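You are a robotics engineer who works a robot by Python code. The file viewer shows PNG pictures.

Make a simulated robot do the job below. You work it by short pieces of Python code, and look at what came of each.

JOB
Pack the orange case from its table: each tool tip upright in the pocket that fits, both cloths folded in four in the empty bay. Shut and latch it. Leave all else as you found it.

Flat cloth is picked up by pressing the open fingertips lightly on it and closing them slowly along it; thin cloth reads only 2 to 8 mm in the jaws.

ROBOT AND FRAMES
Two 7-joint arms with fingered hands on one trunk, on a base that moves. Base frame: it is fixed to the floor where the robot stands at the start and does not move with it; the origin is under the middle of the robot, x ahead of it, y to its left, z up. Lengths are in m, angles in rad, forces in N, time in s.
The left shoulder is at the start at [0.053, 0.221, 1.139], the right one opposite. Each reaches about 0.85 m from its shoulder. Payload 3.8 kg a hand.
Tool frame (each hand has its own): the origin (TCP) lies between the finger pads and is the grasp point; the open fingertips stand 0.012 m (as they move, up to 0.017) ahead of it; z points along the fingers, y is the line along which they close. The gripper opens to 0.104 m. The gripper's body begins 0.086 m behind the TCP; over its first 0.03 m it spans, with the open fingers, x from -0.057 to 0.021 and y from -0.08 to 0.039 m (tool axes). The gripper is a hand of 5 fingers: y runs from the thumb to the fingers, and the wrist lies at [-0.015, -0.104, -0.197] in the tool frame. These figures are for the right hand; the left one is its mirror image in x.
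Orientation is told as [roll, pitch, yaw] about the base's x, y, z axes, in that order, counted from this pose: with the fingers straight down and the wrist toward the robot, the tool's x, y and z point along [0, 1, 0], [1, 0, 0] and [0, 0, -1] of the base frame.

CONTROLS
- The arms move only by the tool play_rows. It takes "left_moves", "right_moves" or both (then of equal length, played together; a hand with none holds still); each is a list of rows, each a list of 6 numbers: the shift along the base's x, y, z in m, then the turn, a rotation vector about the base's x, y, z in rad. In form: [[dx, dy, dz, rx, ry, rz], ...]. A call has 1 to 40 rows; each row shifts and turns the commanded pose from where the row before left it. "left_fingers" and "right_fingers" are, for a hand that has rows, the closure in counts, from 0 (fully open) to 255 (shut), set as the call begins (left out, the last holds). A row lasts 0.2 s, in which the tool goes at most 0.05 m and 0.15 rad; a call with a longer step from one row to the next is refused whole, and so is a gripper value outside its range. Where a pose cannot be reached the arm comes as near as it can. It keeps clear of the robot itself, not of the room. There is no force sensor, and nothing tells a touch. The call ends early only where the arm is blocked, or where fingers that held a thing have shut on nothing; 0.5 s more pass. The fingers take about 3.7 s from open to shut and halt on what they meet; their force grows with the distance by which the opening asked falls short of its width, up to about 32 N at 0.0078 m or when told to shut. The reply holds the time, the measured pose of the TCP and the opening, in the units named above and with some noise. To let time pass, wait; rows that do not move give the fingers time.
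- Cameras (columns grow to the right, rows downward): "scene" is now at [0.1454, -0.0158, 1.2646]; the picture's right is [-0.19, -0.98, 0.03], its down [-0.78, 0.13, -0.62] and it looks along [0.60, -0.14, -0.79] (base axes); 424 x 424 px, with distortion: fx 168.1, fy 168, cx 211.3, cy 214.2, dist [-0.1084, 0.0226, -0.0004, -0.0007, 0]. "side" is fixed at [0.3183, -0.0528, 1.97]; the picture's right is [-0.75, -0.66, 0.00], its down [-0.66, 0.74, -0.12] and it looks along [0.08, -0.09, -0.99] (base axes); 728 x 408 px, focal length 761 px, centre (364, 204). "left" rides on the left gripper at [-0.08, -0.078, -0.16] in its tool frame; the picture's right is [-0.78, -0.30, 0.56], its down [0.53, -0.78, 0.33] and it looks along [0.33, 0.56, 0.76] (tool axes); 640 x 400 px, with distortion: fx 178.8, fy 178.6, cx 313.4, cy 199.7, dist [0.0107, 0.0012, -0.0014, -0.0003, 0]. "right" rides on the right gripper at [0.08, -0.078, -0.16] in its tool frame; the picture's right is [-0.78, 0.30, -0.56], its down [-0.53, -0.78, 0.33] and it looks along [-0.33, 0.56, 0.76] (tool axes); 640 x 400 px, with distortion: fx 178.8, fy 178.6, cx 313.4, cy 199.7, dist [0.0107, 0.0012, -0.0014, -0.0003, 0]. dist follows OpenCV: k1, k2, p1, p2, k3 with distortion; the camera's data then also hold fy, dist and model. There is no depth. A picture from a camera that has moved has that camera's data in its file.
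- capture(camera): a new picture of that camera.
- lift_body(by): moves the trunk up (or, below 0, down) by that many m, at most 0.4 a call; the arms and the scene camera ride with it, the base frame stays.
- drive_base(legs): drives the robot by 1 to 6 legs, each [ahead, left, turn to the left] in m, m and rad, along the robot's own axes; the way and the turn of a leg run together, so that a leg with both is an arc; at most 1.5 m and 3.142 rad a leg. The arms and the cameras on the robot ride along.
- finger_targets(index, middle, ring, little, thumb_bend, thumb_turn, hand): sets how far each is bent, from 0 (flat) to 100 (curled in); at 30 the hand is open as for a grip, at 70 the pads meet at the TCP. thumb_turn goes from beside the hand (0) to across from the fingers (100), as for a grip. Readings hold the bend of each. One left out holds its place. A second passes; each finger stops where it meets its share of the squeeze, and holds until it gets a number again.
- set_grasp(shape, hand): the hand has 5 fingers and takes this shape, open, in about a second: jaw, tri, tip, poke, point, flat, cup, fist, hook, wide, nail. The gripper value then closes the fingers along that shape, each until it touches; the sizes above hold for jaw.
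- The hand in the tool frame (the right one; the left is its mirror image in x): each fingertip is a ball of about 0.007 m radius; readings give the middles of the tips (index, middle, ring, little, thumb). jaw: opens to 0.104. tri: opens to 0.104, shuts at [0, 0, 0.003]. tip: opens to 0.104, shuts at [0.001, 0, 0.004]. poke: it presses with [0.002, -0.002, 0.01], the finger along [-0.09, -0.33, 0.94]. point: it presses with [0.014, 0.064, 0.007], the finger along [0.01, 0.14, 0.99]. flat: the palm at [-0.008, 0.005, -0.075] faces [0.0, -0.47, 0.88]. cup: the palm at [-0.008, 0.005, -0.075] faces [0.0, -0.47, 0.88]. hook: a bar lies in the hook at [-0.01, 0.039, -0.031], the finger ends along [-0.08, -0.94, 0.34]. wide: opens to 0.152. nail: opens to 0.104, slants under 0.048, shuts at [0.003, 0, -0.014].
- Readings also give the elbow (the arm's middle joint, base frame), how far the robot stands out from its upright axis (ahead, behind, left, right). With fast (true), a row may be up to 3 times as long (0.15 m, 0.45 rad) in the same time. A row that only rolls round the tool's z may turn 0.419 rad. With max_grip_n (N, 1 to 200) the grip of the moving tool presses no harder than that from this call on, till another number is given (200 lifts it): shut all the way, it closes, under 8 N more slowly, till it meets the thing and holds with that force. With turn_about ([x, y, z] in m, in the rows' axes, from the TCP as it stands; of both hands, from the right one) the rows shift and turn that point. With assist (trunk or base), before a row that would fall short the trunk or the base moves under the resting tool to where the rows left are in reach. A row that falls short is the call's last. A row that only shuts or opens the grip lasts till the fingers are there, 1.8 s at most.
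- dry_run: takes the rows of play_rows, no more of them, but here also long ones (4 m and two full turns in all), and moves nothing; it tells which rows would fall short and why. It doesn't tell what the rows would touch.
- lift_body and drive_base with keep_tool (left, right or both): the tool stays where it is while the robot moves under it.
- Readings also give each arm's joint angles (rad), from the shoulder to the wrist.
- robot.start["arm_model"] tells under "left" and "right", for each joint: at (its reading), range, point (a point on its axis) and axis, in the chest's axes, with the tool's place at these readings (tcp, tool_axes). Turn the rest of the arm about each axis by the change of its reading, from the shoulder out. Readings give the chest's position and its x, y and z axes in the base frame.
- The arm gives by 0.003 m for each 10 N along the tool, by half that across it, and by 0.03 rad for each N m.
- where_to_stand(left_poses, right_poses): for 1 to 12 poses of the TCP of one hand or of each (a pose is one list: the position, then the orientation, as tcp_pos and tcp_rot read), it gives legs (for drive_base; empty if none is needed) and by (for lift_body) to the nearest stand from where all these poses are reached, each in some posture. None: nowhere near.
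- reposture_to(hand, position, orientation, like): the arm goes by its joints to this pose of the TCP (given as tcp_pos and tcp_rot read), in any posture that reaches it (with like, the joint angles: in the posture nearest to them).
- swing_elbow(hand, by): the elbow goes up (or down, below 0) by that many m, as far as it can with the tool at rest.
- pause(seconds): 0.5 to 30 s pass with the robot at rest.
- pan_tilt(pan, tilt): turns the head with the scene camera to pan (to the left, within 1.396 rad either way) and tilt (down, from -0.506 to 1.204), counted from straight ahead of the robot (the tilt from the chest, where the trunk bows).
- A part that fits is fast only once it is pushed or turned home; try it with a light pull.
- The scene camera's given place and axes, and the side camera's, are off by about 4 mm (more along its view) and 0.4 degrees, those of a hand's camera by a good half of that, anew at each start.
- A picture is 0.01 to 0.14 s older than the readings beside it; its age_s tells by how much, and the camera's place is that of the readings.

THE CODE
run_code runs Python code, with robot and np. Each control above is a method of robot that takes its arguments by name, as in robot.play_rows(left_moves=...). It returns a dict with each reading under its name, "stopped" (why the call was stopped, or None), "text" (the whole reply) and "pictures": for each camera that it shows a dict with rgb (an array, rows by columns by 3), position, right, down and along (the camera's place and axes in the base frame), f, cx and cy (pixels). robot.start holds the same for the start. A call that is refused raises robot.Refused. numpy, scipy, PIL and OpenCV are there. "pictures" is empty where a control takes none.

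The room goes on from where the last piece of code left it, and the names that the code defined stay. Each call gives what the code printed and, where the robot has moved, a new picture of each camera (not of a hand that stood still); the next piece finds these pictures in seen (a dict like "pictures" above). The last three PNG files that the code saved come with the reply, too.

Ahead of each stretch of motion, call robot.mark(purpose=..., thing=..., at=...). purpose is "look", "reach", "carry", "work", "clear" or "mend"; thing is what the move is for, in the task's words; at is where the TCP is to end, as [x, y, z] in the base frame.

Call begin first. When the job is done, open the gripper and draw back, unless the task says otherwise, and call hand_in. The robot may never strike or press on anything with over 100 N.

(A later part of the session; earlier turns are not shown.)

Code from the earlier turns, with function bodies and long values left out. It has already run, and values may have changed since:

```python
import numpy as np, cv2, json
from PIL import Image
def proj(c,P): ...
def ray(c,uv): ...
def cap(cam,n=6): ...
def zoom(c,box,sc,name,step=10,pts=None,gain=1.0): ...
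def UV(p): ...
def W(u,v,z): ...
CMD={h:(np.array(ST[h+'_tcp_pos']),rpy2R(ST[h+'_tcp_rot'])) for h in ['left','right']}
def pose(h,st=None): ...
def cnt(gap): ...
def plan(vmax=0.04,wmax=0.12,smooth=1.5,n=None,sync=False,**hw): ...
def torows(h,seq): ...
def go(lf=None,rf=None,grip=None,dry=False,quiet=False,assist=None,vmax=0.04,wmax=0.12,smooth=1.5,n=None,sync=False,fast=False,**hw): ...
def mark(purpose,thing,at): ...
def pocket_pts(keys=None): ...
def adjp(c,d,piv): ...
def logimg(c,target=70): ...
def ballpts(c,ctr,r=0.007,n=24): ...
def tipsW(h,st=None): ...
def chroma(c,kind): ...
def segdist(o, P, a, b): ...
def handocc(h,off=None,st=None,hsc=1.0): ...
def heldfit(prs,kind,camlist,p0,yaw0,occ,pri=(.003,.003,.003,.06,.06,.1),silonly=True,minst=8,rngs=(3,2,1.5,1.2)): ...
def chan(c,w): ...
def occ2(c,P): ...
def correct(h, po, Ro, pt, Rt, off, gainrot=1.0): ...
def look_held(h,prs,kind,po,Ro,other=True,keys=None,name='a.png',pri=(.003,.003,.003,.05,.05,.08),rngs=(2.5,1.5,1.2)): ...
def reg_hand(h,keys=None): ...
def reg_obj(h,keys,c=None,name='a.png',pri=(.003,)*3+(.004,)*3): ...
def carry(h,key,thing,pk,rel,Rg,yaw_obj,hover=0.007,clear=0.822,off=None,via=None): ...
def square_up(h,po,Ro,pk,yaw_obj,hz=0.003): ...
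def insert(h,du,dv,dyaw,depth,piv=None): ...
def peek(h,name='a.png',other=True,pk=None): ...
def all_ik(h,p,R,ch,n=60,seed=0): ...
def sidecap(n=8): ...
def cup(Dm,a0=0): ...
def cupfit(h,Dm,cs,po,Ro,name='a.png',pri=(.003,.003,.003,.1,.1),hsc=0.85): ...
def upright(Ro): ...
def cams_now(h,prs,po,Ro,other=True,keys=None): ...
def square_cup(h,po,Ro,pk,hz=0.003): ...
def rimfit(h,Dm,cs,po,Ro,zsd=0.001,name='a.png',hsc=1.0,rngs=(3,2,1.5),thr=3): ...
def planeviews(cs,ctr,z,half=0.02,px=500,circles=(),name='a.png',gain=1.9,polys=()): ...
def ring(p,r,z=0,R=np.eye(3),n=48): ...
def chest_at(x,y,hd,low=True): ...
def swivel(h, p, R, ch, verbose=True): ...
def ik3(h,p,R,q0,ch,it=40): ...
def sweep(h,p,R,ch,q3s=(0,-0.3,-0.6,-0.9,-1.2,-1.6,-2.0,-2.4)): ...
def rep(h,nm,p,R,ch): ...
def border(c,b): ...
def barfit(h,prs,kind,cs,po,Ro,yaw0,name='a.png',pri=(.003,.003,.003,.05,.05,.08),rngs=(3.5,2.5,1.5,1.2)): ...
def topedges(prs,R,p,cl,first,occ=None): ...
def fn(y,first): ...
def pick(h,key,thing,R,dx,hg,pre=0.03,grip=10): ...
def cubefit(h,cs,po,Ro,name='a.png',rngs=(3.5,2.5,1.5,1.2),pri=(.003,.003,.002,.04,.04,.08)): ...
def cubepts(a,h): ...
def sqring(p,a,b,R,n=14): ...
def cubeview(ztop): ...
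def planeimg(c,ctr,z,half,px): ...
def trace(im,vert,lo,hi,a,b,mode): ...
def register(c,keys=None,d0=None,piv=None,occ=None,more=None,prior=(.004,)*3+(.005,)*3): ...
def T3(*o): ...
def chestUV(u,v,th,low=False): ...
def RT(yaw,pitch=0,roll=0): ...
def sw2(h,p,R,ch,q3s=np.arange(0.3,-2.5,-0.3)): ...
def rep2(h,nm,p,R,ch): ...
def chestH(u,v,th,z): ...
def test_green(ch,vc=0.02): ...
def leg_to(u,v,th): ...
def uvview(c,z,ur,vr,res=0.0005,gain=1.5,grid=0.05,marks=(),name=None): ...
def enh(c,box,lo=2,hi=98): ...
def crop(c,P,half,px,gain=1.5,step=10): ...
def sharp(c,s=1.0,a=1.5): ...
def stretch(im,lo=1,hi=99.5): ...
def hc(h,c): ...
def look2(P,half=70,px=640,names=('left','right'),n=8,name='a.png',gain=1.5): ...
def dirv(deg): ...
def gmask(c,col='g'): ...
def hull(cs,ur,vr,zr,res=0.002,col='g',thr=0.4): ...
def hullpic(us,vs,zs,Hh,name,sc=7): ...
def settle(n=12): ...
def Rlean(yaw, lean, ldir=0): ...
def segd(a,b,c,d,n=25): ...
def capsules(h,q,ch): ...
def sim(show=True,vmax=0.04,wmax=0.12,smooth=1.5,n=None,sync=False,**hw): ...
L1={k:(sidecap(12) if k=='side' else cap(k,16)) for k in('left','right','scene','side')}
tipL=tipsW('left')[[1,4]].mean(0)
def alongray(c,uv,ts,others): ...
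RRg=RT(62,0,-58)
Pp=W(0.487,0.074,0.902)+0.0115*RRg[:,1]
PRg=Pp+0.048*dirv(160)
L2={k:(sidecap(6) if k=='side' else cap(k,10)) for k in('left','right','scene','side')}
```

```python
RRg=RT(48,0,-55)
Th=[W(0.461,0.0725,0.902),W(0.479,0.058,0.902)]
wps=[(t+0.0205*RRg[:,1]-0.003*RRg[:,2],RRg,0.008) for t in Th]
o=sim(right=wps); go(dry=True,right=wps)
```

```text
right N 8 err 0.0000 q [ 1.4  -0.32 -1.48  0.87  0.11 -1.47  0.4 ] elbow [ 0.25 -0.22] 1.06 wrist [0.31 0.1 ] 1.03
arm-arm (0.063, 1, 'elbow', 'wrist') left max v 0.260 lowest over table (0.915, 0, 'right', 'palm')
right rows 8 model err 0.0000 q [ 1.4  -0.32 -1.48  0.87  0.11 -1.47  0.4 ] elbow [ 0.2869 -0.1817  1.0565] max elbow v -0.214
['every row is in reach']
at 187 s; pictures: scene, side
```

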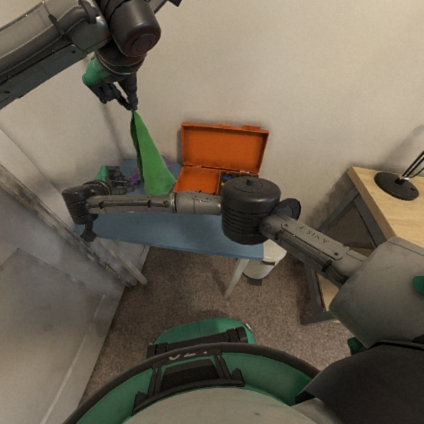

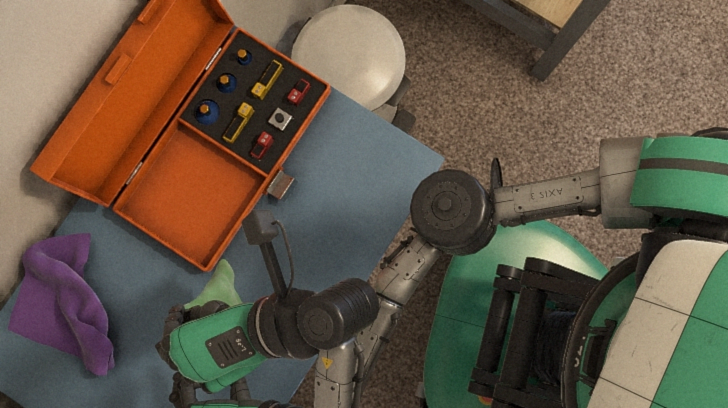

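```python
go(right=wps)
L2={k:(sidecap(2) if k=='side' else cap(k,6)) for k in('left','right','scene','side')}
for h in('left','right'): L2[h]=hc(h,L2[h])
a=zoom(sharp(L2['right']),(250,180,360,290),9,'a.png',gain=1.9)
b=zoom(sharp(L2['scene']),(115,150,170,205),12,'b.png',gain=1.8); c=zoom(sharp(L2['left']),(295,240,395,330),8,'c.png',gain=1.5)
print(proj(L2['scene'],tipsW('right')[[0,1,4]]).round(1), proj(L2['left'],tipsW('right')[[0,1,4]]).round(1),proj(L2['right'],W(0.473,0.079,0.886)))
```

```text
right tcp [0.4722 0.1508 0.9041] uv [0.49   0.0751] rpy [-55.    0.1  56.9] err mm [-0.9  0.1  0.4] gap 0.0242 elb [ 0.286  -0.1821  1.055 ] v=-0.225 q [1.391, -0.326, -1.466, 0.866, 0.099, -1.475, 0.398]
t 189.1 chest [-0.0206, -0.225, 1.1449] base [-0.0352, -0.2312, 0.468] stopped: None
[[142.3 175.3]
 [144.  170.5]
 [148.2 178.7]] [[341.3 268.9]
 [345.1 265.7]
 [342.8 286.3]] [[290.3521 232.5102]]
at 190 s; pictures: scene, right, side, a.png, b.png, c.png
```

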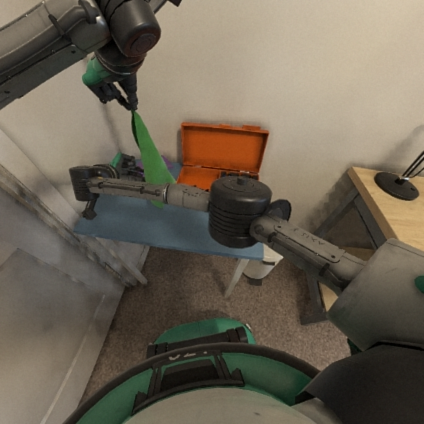

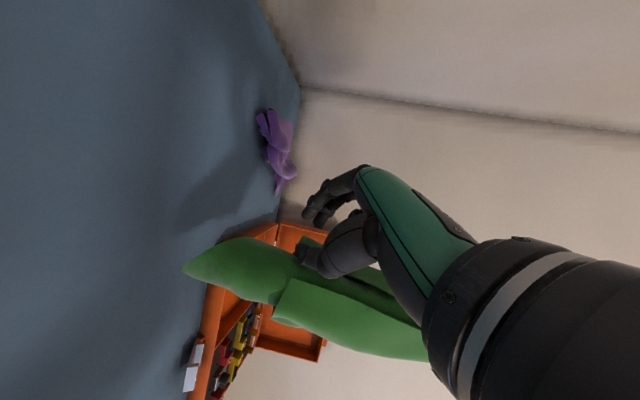

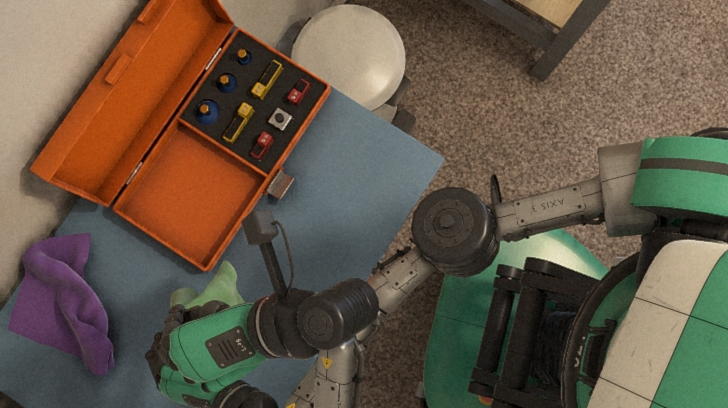

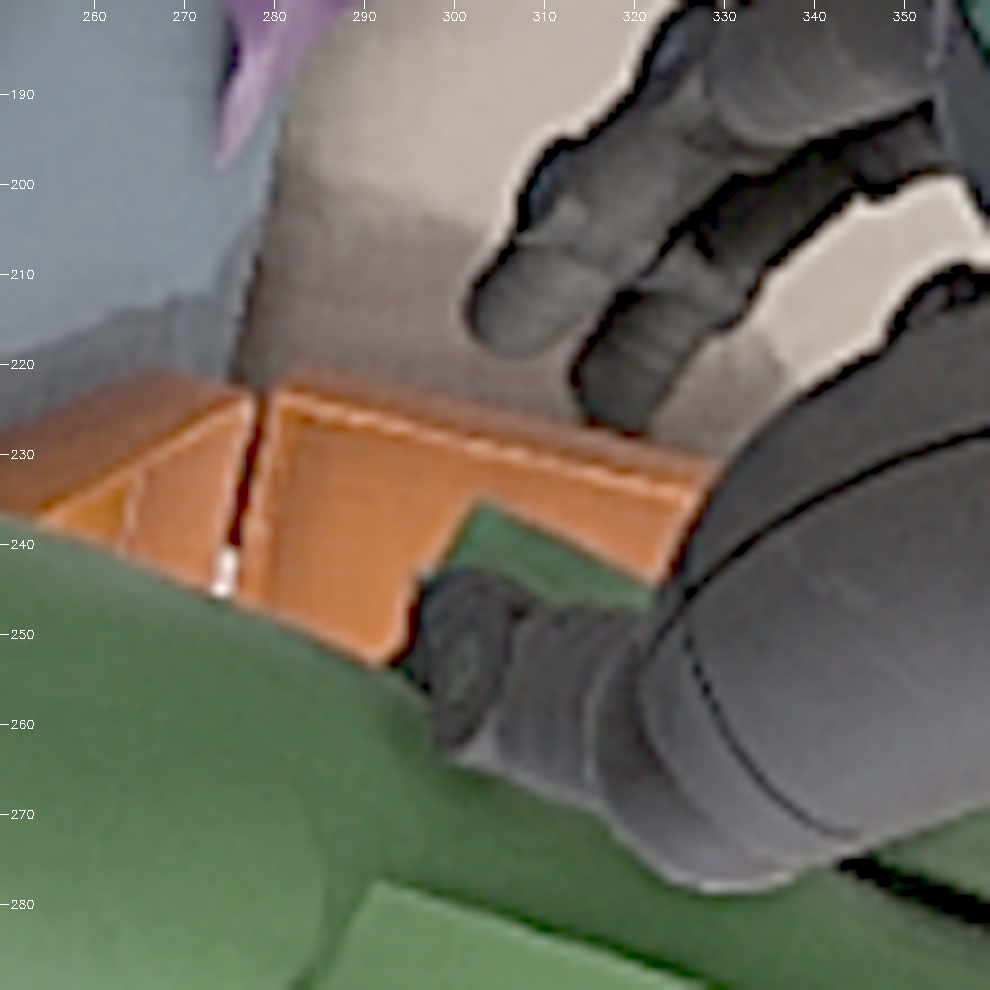

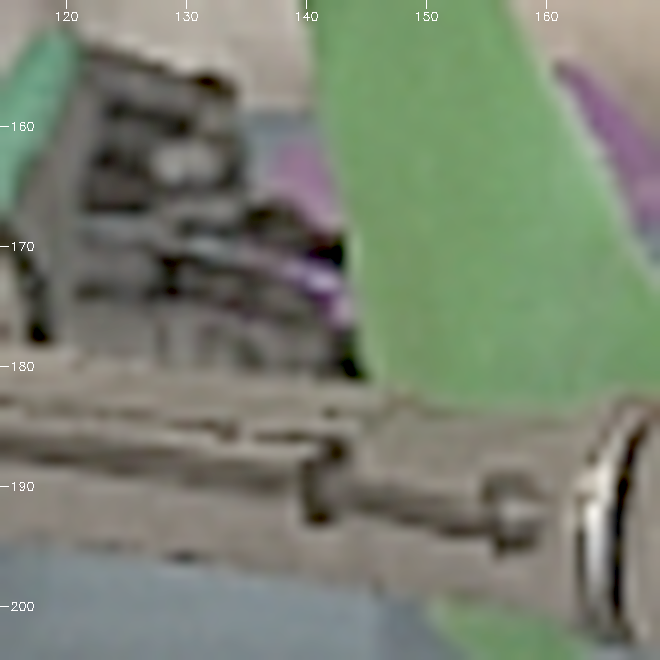

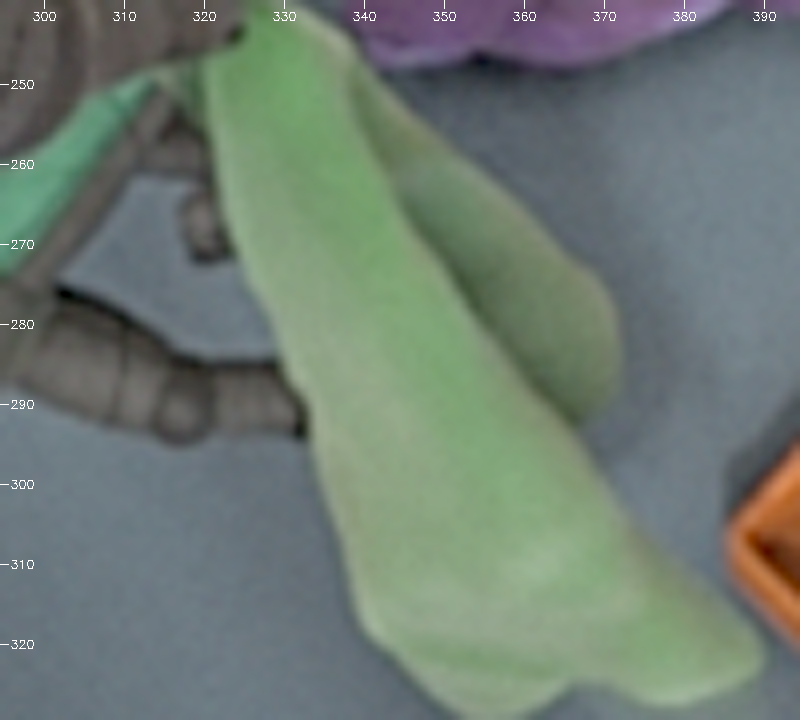

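```python
RRg=RT(38,0,-55); t=W(0.478,0.057,0.904)
kw=dict(right=[(t+0.0205*RRg[:,1]-0.003*RRg[:,2],RRg,0.008)],left=[(W(0.459,0.030,1.135),Rlean(85,28,10))],wmax=0.06)
o=sim(**kw)
r=robot.dry_run(**{h+'_moves':torows(h,s) for h,s in plan(**kw).items()}); print(r['text'][:300])
```

```text
right N 8 err 0.0199 q [ 1.51 -0.38 -1.65  0.75  0.35 -1.54  0.56] elbow [ 0.25 -0.21] 1.08 wrist [0.32 0.11] 1.03
left N 8 err 0.0000 q [ 2.03  0.38 -1.49  1.63  0.98 -2.01  2.34] elbow [0.14 0.16] 1.23 wrist [ 0.35 -0.09] 1.29
arm-arm (0.087, 0, 'elbow', 'wrist') left max v 0.259 lowest over table (0.905, 1, 'right', 'cam')
every row is in reach
left fingertips at the last pose, as now bent (base frame): [[0.458, 0.102, 1.137], [0.442, 0.107, 1.128], [0.397, 0.087, 1.182], [0.385, 0.084, 1.181], [0.45, 0.098, 1.131]]
right fingertips at the last pose, as now bent (base frame): [[0.486, 0.163, 0.896], [0.493, 0.156, 0.9
at 190 s; pictures: scene, side
```

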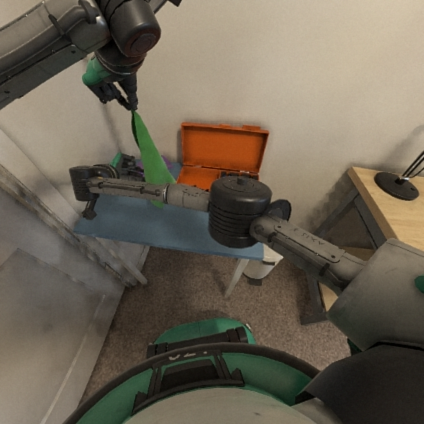

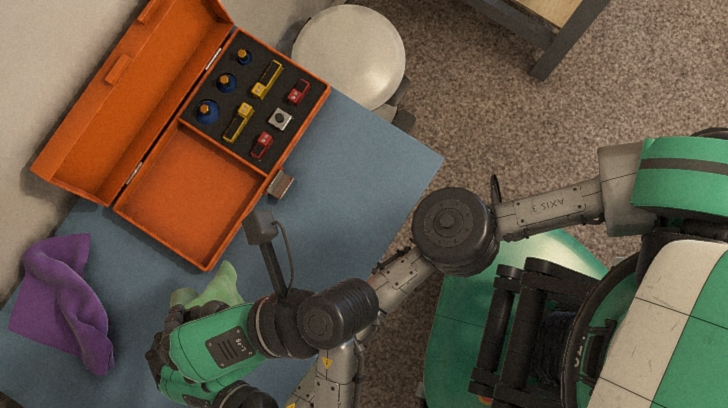

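```python
RRg=RT(42,0,-55)
kw=dict(right=[(t+0.0205*RRg[:,1]-0.003*RRg[:,2],RRg,0.008)],left=[(W(0.459,0.030,1.135),Rlean(85,28,10))],wmax=0.06)
go(**kw); settle(4)
L2={k:cap(k,5) for k in('left','right')}
for h in('left','right'): L2[h]=hc(h,L2[h])
a=zoom(sharp(L2['right']),(270,195,350,290),9,'a.png',gain=1.9)
c=zoom(sharp(L2['left']),(275,230,405,340),7,'c.png',gain=1.5)
print(proj(L2['left'],tipsW('right')[[0,1,4]]).round(1))
```

```text
right tcp [0.4727 0.1474 0.9054] uv [0.4899 0.0716] rpy [-55.2  -0.1  51.4] err mm [-1.5 -1.2 -0.3] gap 0.0242 elb [ 0.2699 -0.1649  1.072 ] v=-0.205 q [1.456, -0.41, -1.557, 0.716, 0.216, -1.492, 0.475]
left tcp [0.4485 0.1021 1.1358] uv [0.459  0.0307] rpy [-27.3  -6.8  95.6] err mm [-0.2  0.7  0.8] gap 0.0 elb [0.1181 0.1839 1.2239] v=0.163 q [2.016, 0.382, -1.478, 1.634, 0.967, -2.014, 2.332]
t 191.8 chest [-0.0206, -0.2248, 1.1448] base [-0.0352, -0.2312, 0.468] stopped: None
[[340.8 255.6]
 [345.  255. ]
 [335.3 271.7]]
at 192 s; pictures: scene, right, left, side, a.png, c.png
```

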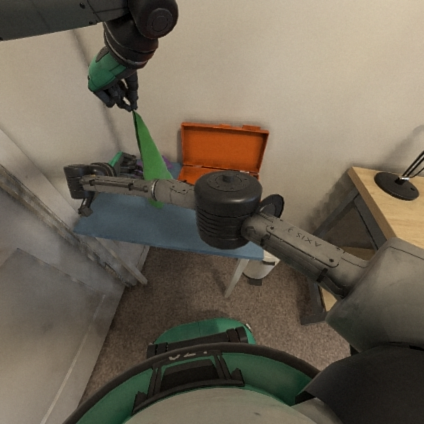

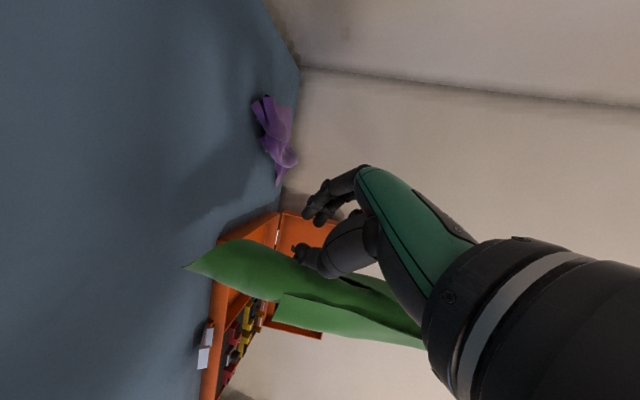

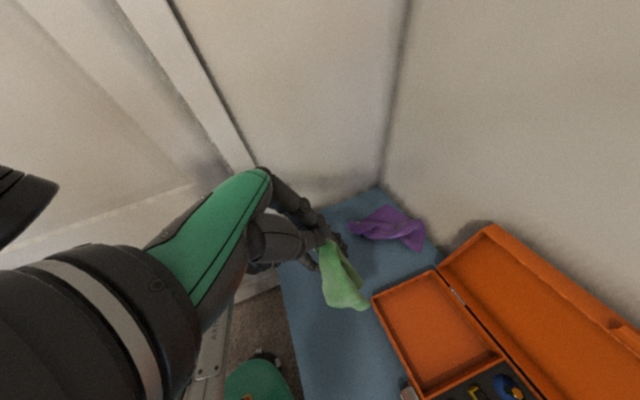

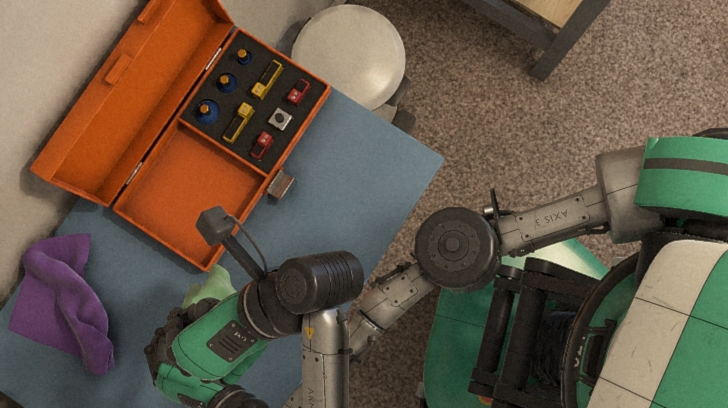

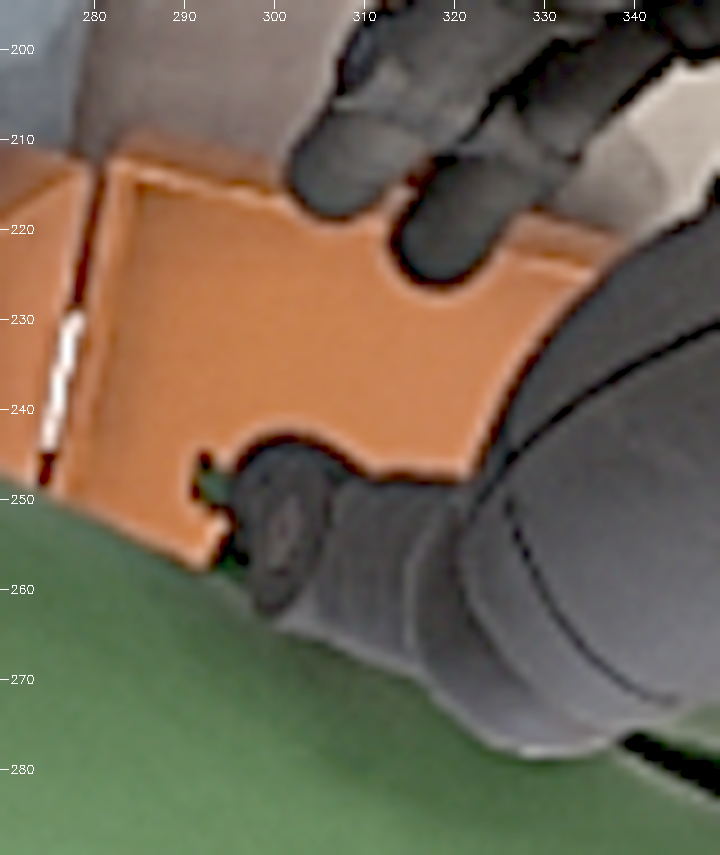

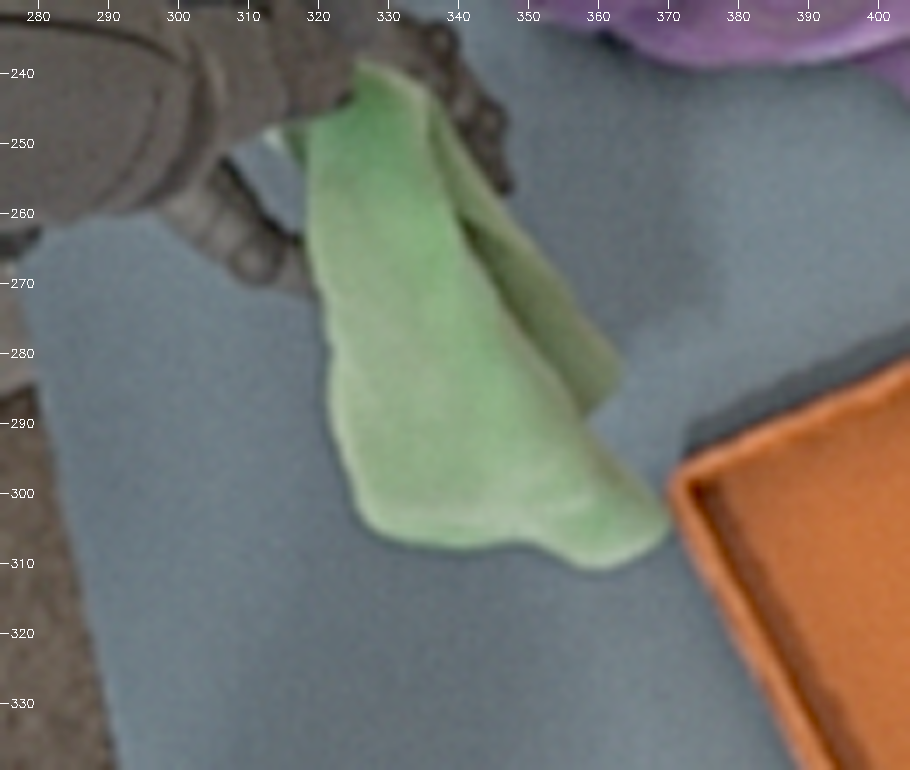

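```python
t=W(0.447,0.079,0.915); RRg=RT(44,0,-55)
mark('mend','green cloth',t+0.0205*RRg[:,1])
go(right=[(t+0.0205*RRg[:,1]-0.003*RRg[:,2],RRg,0.012)]); settle(6)
L3={k:cap(k,10) for k in('left','right','scene')}
for h in('left','right'): L3[h]=hc(h,L3[h])
a=zoom(sharp(L3['right']),(260,205,370,310),9,'a.png',gain=1.9)
b=zoom(sharp(L3['scene']),(115,140,170,205),12,'b.png',gain=1.8)
c=zoom(sharp(L3['left']),(275,230,405,340),7,'c.png',gain=1.5)
print(proj(L3['left'],tipsW('right')[[0,1,4]]).round(1),proj(L3['right'],tipsW('right')[[0,1,4]]).round(1))
```

```text
right tcp [0.4693 0.1481 0.9067] uv [0.4867 0.0729] rpy [-55.2   0.   51.4] err mm [ 29.8 -17.7 -10. ] gap 0.0242 elb [ 0.269  -0.164   1.0721] v=-0.204 q [1.456, -0.415, -1.555, 0.719, 0.215, -1.501, 0.475]
t 193.0 chest [-0.0207, -0.2249, 1.1448] base [-0.0352, -0.2312, 0.468] stopped: None
time_s: 193.0
left_tcp_pos: [0.4484, 0.102, 1.1357]
left_tcp_rot: [-0.476, -0.119, 1.667]
left_finger_gap: 0.0
left_shape: tri
left_bend: [71.0, 70.0, 100.0, 100.0, 70.0, 100.0]
left_fingertips: [[-0.0085, 0.0005, 0.003], [0.0084, 0.0052, 0.0055], [0.0253, -0.0041, -0.0662], [0.0373, -0.0058, -0.0711], [0.0011, -0.0042, 0.0037]]
left_joint angles: [2.016, 0.384, -1.478, 1.634, 0.967, -2.012, 2.33]
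left_elbow: [0.1181, 0.1839, 1.2239]
right_tcp_pos: [0.4693, 0.1481, 0.9067]
right_tcp_rot: [-0.963, 0.0, 0.897]
right_finger_gap: 0.0242
right_shape: tri
right_bend: [61.0, 60.0, 95.0, 96.0, 61.0, 100.0]
right_fingertips: [[0.0091, 0.0193, 0.0043], [-0.0097, 0.0192, 0.0044], [-0.0253, -0.0064, -0.0547], [-0.0357, -0.0081, -0.061], [-0.0002, -0.0214, 0.003]]
right_joint angles: [1.456, -0.415, -1.555, 0.719, 0.215, -1.501, 0.475]
right_elbow: [0.269, -0.164, 1.0721]
right hand out of reach, approached as far as the arm can: row 2 (row 2: joint 2 at its end (1 is at the shoulder); short by 0.011 m and 0.0 rad)
right joints allow a turn about the tool's z of: [0.0, -0.524]
trunk travel left (down, up): [-0.218, 0.239]
robot x, y, heading: [-0.0352, -0.2312, 0.468]
stands out: [0.67, 0.38, 0.36, 0.29]
chest position: [-0.0207, -0.2249, 1.1448]
chest axes: [[0.8823, 0.4462, -0.1498], [-0.4513, 0.8924, -0.0001], [0.1337, 0.0677, 0.9887]]
head pan, tilt: [-0.188, 0.756]
Traceback (most recent call last):
  File "code143", line 3, in <module>
    go(right=[(t+0.0205*RRg[:,1]-0.003*RRg[:,2],RRg,0.012)]); settle(6)
    ~~^^^^^^^^^^^^^^^^^^^^^^^^^^^^^^^^^^^^^^^^^^^^^^^^^^^^^^
  File "code14", line 70, in go
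    raise RuntimeError('move fell short or stopped')
RuntimeError: move fell short or stopped
at 193 s; pictures: scene, right, side
```

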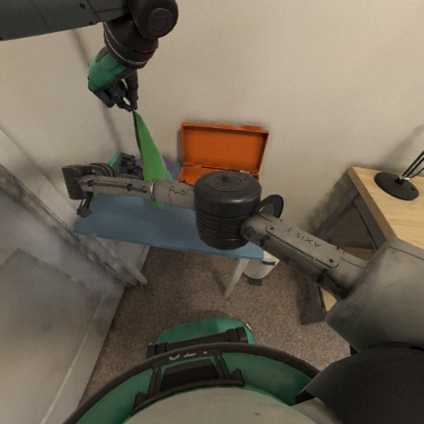

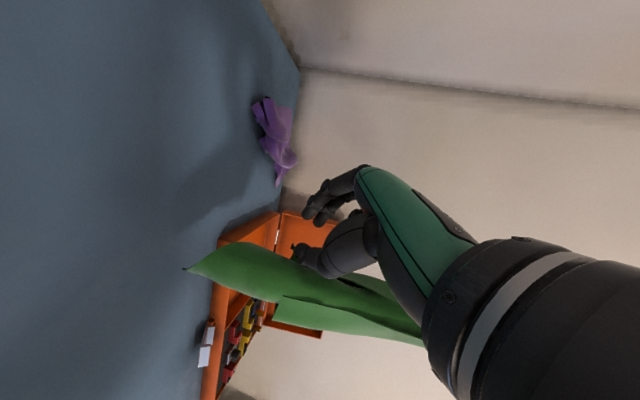

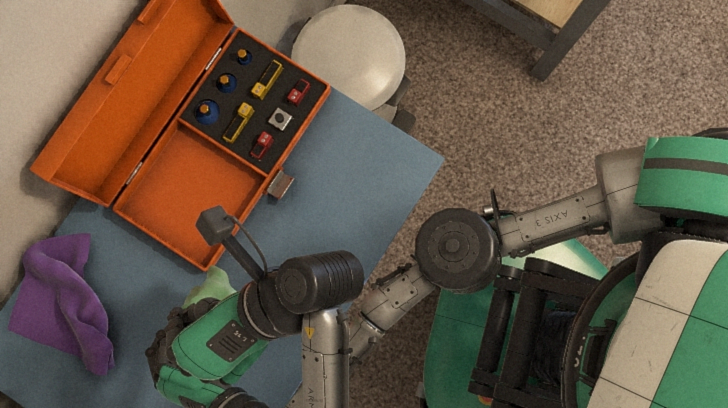

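```python
CMD['right']=(pose('right')[0],RT(42,0,-55))
mark('mend','green cloth',W(0.482,-0.012,1.135))
go(left=[(W(0.482,-0.012,1.135),None,0.008)]); settle(10)
L3={k:cap(k,10) for k in('left','right','scene')}
for h in('left','right'): L3[h]=hc(h,L3[h])
a=zoom(sharp(L3['right']),(260,205,370,310),9,'a.png',gain=1.9)
b=zoom(sharp(L3['scene']),(125,140,190,205),11,'b.png',gain=1.8)
c=zoom(sharp(L3['left']),(275,230,405,340),7,'c.png',gain=1.5)
print(proj(L3['left'],tipsW('right')[[0,1,4]]).round(1),proj(L3['right'],tipsW('right')[[0,1,4]]).round(1))
```

```text
left tcp [0.4783 0.0634 1.1351] uv [ 0.4823 -0.0122] rpy [-27.2  -6.8  95.6] err mm [ 0.4 -0.1  0.1] gap 0.0 elb [0.1321 0.137  1.2699] v=0.115 q [2.206, 0.213, -1.71, 1.471, 1.189, -1.866, 2.423]
t 195.2 chest [-0.0204, -0.225, 1.1442] base [-0.0352, -0.2312, 0.468] stopped: None
[[323.2 243.8]
 [326.5 242.7]
 [316.7 258.1]] [[307.  218.6]
 [319.5 226.9]
 [301.7 256.1]]
at 203 s; pictures: scene, left, side, a.png, b.png, c.png
```

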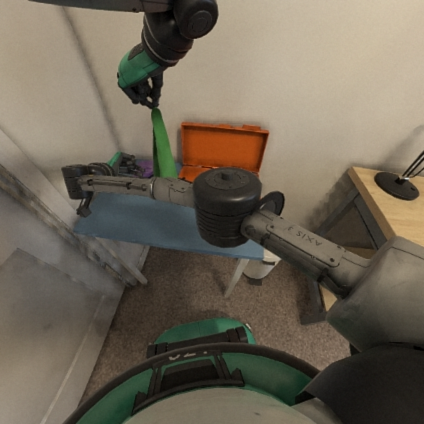

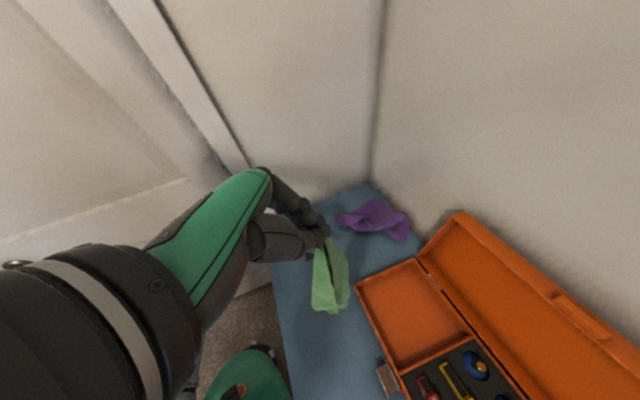

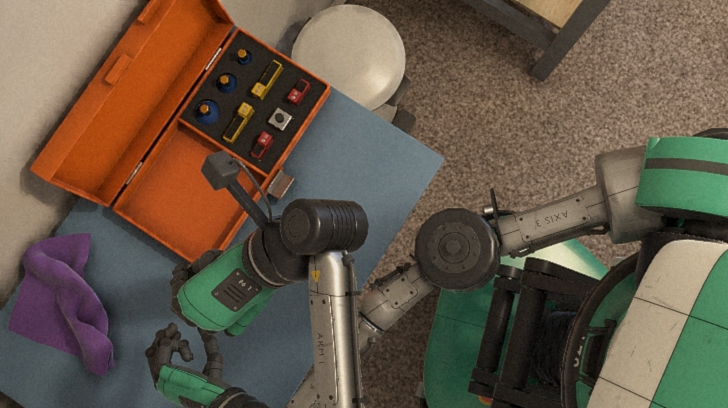

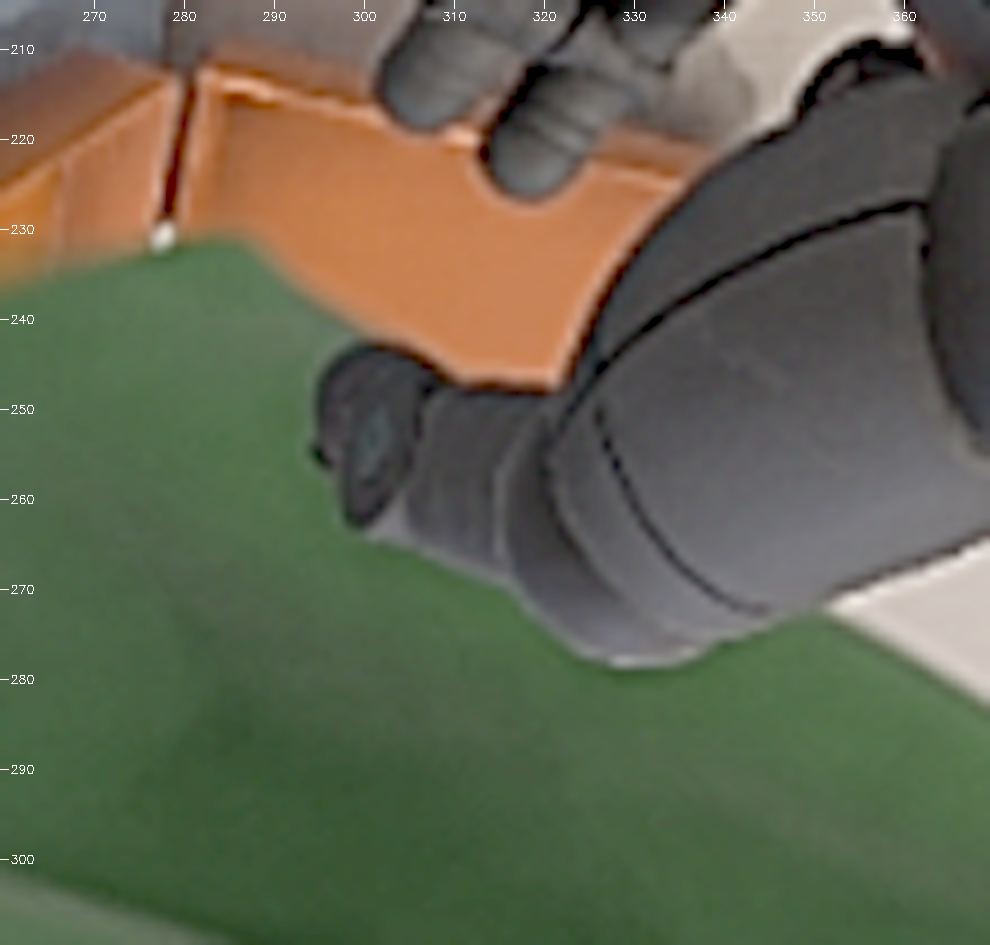

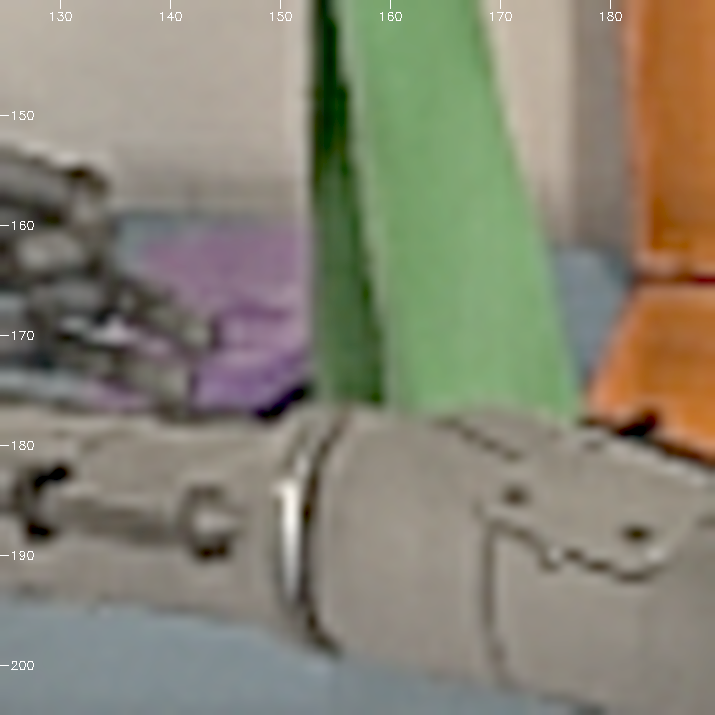

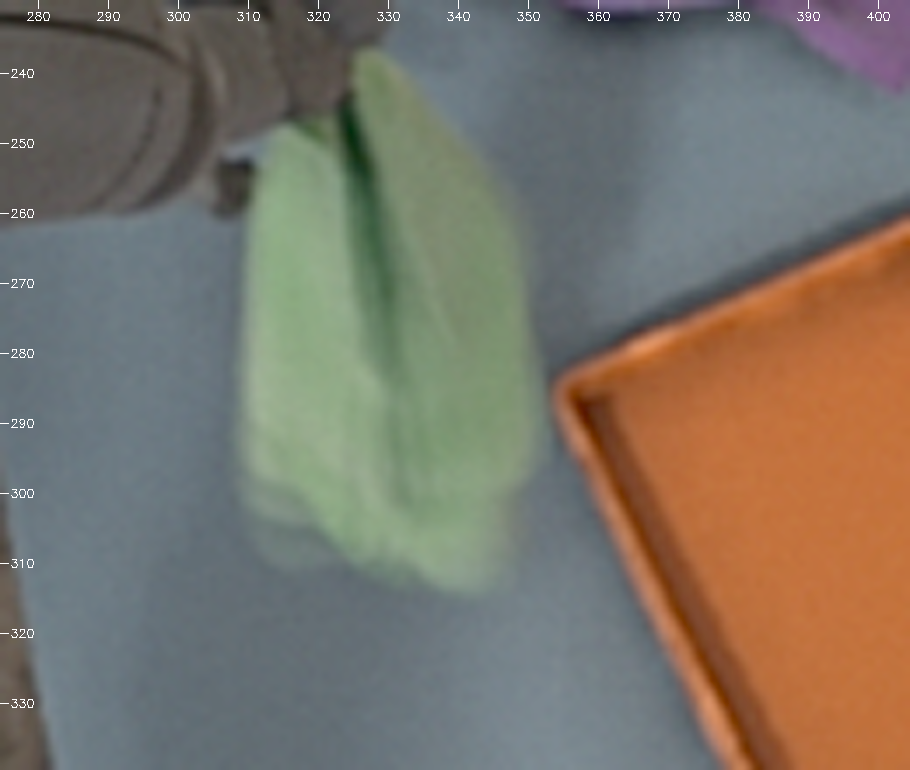

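```python
L3={k:cap(k,4) for k in('left','right','scene')}
for h in('left','right'): L3[h]=hc(h,L3[h])
a=zoom(sharp(L3['right']),(170,160,450,400),4,'a.png',gain=1.9,step=20)
b=zoom(sharp(L3['scene']),(115,90,205,225),7,'b.png',gain=1.8)
c=zoom(sharp(L3['left']),(285,230,375,330),8,'c.png',gain=1.5)
```

```text
at 203 s; pictures: a.png, b.png, c.png
```

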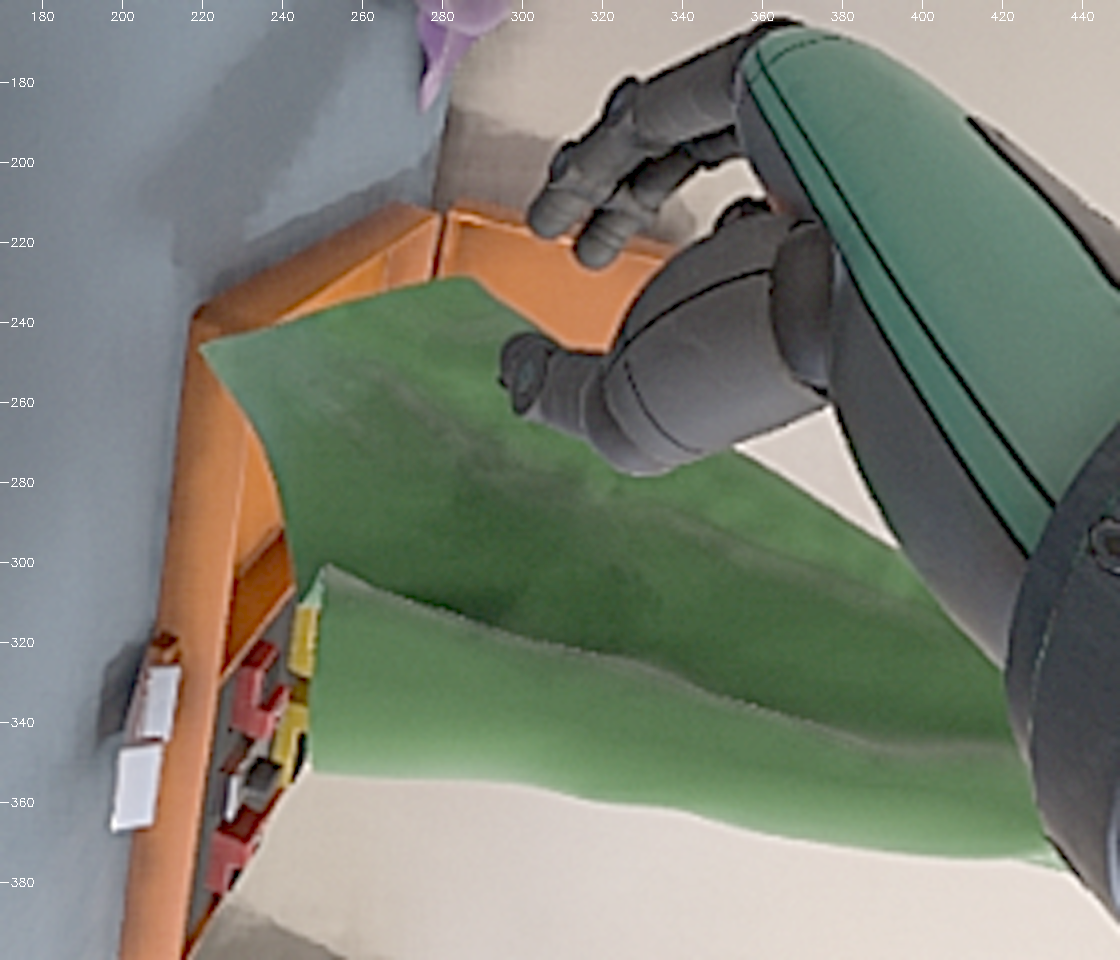

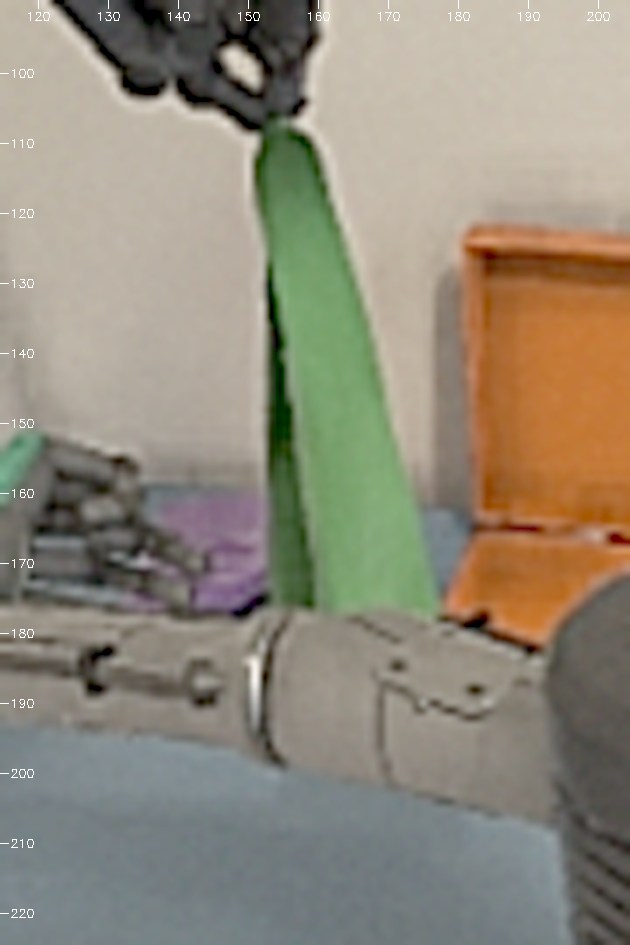

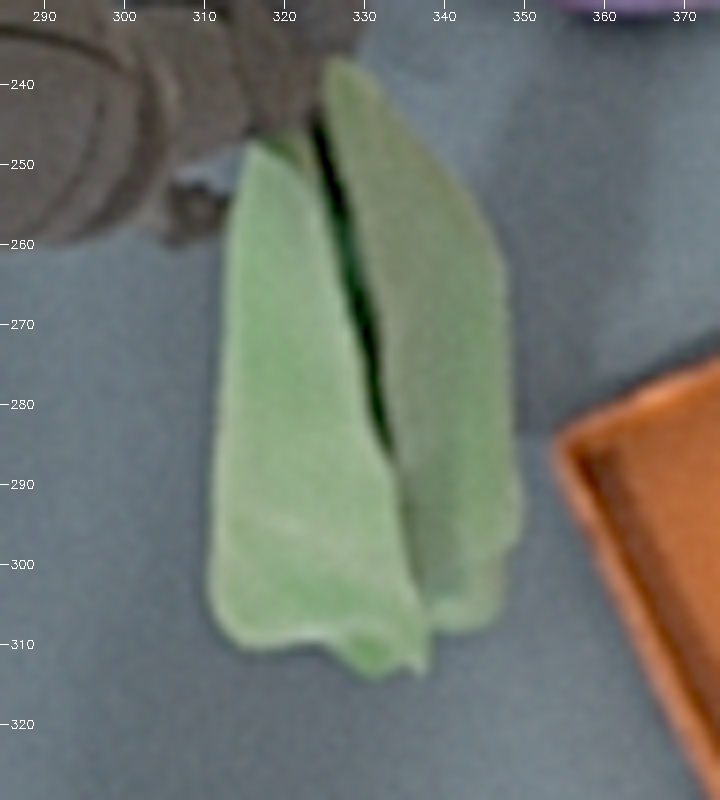

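```python
tipL=tipsW('left')[[1,4]].mean(0); print(UV(tipL),tipL[2])
L3={k:cap(k,8) for k in('left','right','scene')}
for h in('left','right'): L3[h]=hc(h,L3[h])
p=T3((L3['left'],(337,314)),(L3['right'],(248,352))); print(np.linalg.norm(p-tipL))
p=T3((L3['left'],(312,306)),(L3['right'],(251,301))); print(np.linalg.norm(p-tipL))
p=T3((L3['left'],(331,314)),(L3['right'],(220,246))); print(np.linalg.norm(p-tipL))
for uv in[(248,352),(251,301),(287,229)]:
    print(uv); alongray(L3['right'],uv,np.arange(0.17,0.31,0.015),[L3['left'],L3['scene']])
c=zoom(sharp(L3['left']),(300,270,360,325),14,'c.png',gain=1.2); Image.fromarray(stretch(c)).save('c.png')
a=zoom(sharp(L3['right']),(230,280,320,370),9,'a.png',gain=1.9)
```

```text
[ 0.4803 -0.0108] 1.1289405491276314
[ 0.4626 -0.0602] 0.875 [4.3, 9.9]
0.2591079269929182
[ 0.4393 -0.0098] 0.868 [8.5, 20.4]
0.2644412371949109
[ 0.4772 -0.0118] 0.789 [15.9, 27.2]
0.33958787922750683
(248, 352)
0.17 [0.4018 0.0161] 0.895 0.248 [[293.5, 289.6], [152.6, 197.7]]
0.185 [0.4098 0.0039] 0.892 0.247 [[298.9, 294.2], [157.5, 196.9]]
0.2 [ 0.4179 -0.0084] 0.889 0.248 [[304.5, 299.0], [162.3, 196.2]]
0.215 [ 0.4259 -0.0207] 0.886 0.249 [[310.2, 303.9], [167.1, 195.4]]
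0.23 [ 0.434  -0.0329] 0.883 0.251 [[316.1, 308.9], [171.7, 194.7]]
0.245 [ 0.442  -0.0452] 0.88 0.254 [[322.1, 314.1], [176.2, 194.0]]
0.26 [ 0.45   -0.0575] 0.877 0.258 [[328.2, 319.4], [180.6, 193.4]]
0.275 [ 0.4581 -0.0698] 0.874 0.263 [[334.5, 324.8], [185.0, 192.7]]
0.29 [ 0.4661 -0.082 ] 0.87 0.269 [[341.0, 330.4], [189.2, 192.1]]
0.305 [ 0.4742 -0.0943] 0.867 0.275 [[347.7, 336.2], [193.4, 191.5]]
(251, 301)
0.17 [0.4216 0.0359] 0.882 0.258 [[300.8, 278.6], [149.8, 195.5]]
0.185 [0.4314 0.0254] 0.878 0.258 [[306.6, 281.9], [154.3, 194.6]]
0.2 [0.4411 0.0148] 0.874 0.26 [[312.4, 285.2], [158.6, 193.7]]
0.215 [0.4509 0.0043] 0.869 0.262 [[318.3, 288.6], [162.9, 192.9]]
0.23 [ 0.4607 -0.0062] 0.865 0.265 [[324.3, 292.1], [167.0, 192.1]]
0.245 [ 0.4705 -0.0168] 0.861 0.268 [[330.3, 295.6], [171.0, 191.3]]
0.26 [ 0.4803 -0.0273] 0.856 0.273 [[336.5, 299.1], [174.9, 190.5]]
0.275 [ 0.4901 -0.0378] 0.852 0.278 [[342.7, 302.7], [178.7, 189.8]]
0.29 [ 0.4999 -0.0483] 0.848 0.284 [[349.0, 306.3], [182.4, 189.1]]
0.305 [ 0.5097 -0.0589] 0.844 0.291 [[355.4, 310.0], [186.0, 188.4]]
(287, 229)
0.17 [0.4598 0.086 ] 0.888 0.261 [[308.9, 251.9], [139.3, 184.7]]
0.185 [0.473  0.0799] 0.884 0.261 [[314.9, 252.6], [142.8, 183.1]]
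0.2 [0.4861 0.0738] 0.88 0.263 [[321.0, 253.3], [146.2, 181.6]]
0.215 [0.4993 0.0677] 0.876 0.265 [[327.0, 254.0], [149.5, 180.1]]
0.23 [0.5125 0.0616] 0.872 0.268 [[333.0, 254.7], [152.6, 178.7]]
0.245 [0.5256 0.0554] 0.869 0.272 [[339.0, 255.4], [155.7, 177.3]]
0.26 [0.5388 0.0493] 0.865 0.277 [[345.0, 256.2], [158.7, 176.0]]
0.275 [0.552  0.0432] 0.861 0.283 [[351.0, 256.9], [161.6, 174.7]]
0.29 [0.5651 0.0371] 0.857 0.289 [[357.0, 257.6], [164.4, 173.5]]
0.305 [0.5783 0.031 ] 0.853 0.295 [[363.0, 258.3], [167.1, 172.3]]
at 203 s; pictures: c.png, a.png
```

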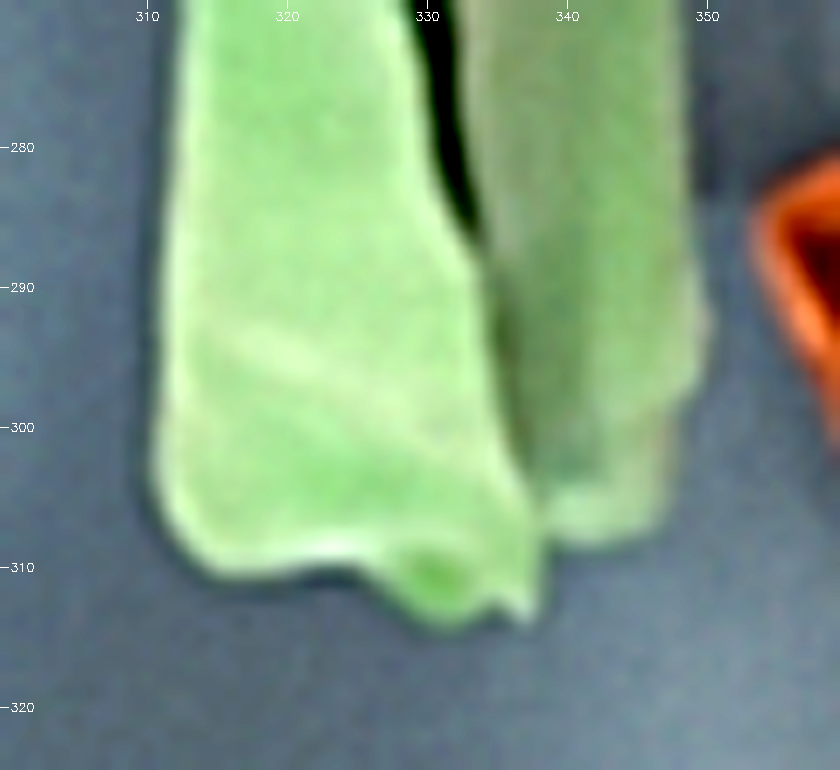

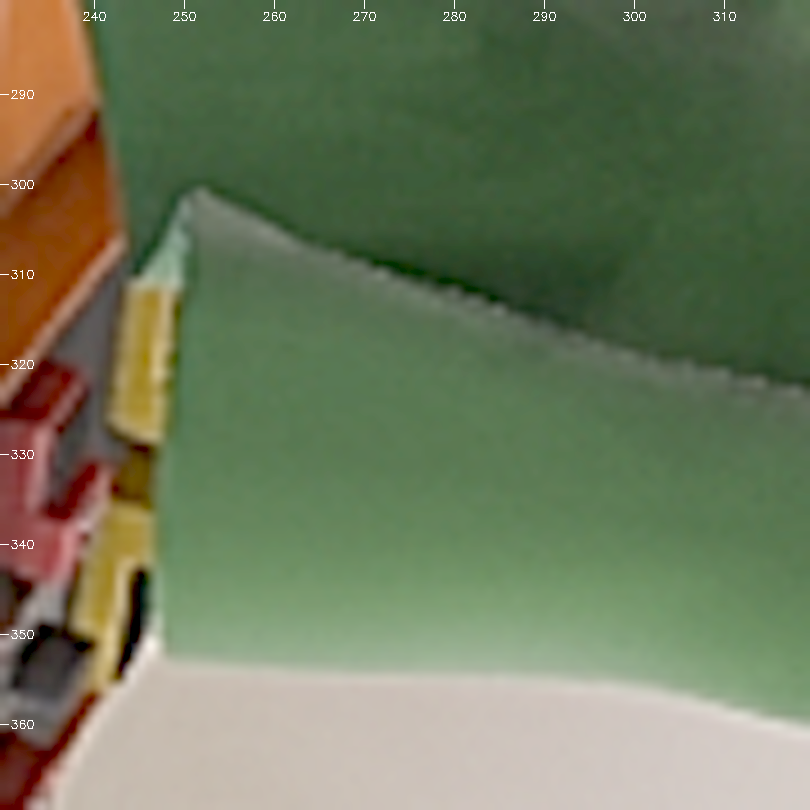

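```python
alongray(L3['left'],(337,314),np.arange(0.34,0.42,0.01),[L3['right'],L3['scene']])
RRg=RT(35,0,65); Pp=W(0.459,-0.046,0.903); PRg=Pp-0.055*RRg[:,2]+0.004*RRg[:,1]
kw=dict(right=[(W(0.45,0.075,0.91),RT(56,0,-54)),(W(0.385,0.06,0.91),RT(60,0,-45)),(W(0.335,-0.03,0.91),RT(50,0,-10)),(W(0.39,-0.125,0.925),RT(38,0,35)),(PRg,RRg)])
o=sim(**kw); go(dry=True,**kw)
# least distance of hand parts to the cloth's axis
for k in('fing','thumb','palm','cam'):
    print(k,min(segd(C['right'][k][0],C['right'][k][1],W(0.44,-0.018,0.87),W(0.478,-0.011,1.12))-C['right'][k][2] for C in o).round(3))
```

```text
0.34 [ 0.4718 -0.0664] 0.968 0.171 [[331.2, 371.6], [182.0, 166.3]]
0.35 [ 0.4716 -0.0652] 0.958 0.18 [[322.9, 367.2], [181.9, 169.1]]
0.36 [ 0.4714 -0.064 ] 0.948 0.189 [[314.6, 362.8], [181.9, 171.8]]
0.37 [ 0.4713 -0.0628] 0.938 0.198 [[306.4, 358.5], [181.8, 174.4]]
0.38 [ 0.4711 -0.0616] 0.928 0.208 [[298.3, 354.3], [181.7, 177.0]]
0.39 [ 0.4709 -0.0604] 0.918 0.217 [[290.3, 350.1], [181.7, 179.4]]
0.4 [ 0.4707 -0.0592] 0.908 0.226 [[282.5, 346.0], [181.6, 181.9]]
0.41 [ 0.4705 -0.058 ] 0.898 0.236 [[274.7, 341.9], [181.6, 184.2]]
right N 22 err 0.0000 q [ 0.79  0.57 -0.58  1.48  1.71 -0.92  0.31] elbow [ 0.26 -0.5 ] 0.95 wrist [ 0.51 -0.3 ] 1.0
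arm-arm (0.078, 11, 'wrist', 'wrist') left max v 0.193 lowest over table (0.904, 21, 'right', 'palm')
right rows 22 model err 0.0000 q [ 0.79  0.57 -0.58  1.48  1.71 -0.92  0.31] elbow [ 0.3333 -0.4547  0.9494] max elbow v -0.214
['every row is in reach']
fing 0.046
thumb 0.065
palm 0.065
cam 0.184
at 203 s; pictures: scene, side
```

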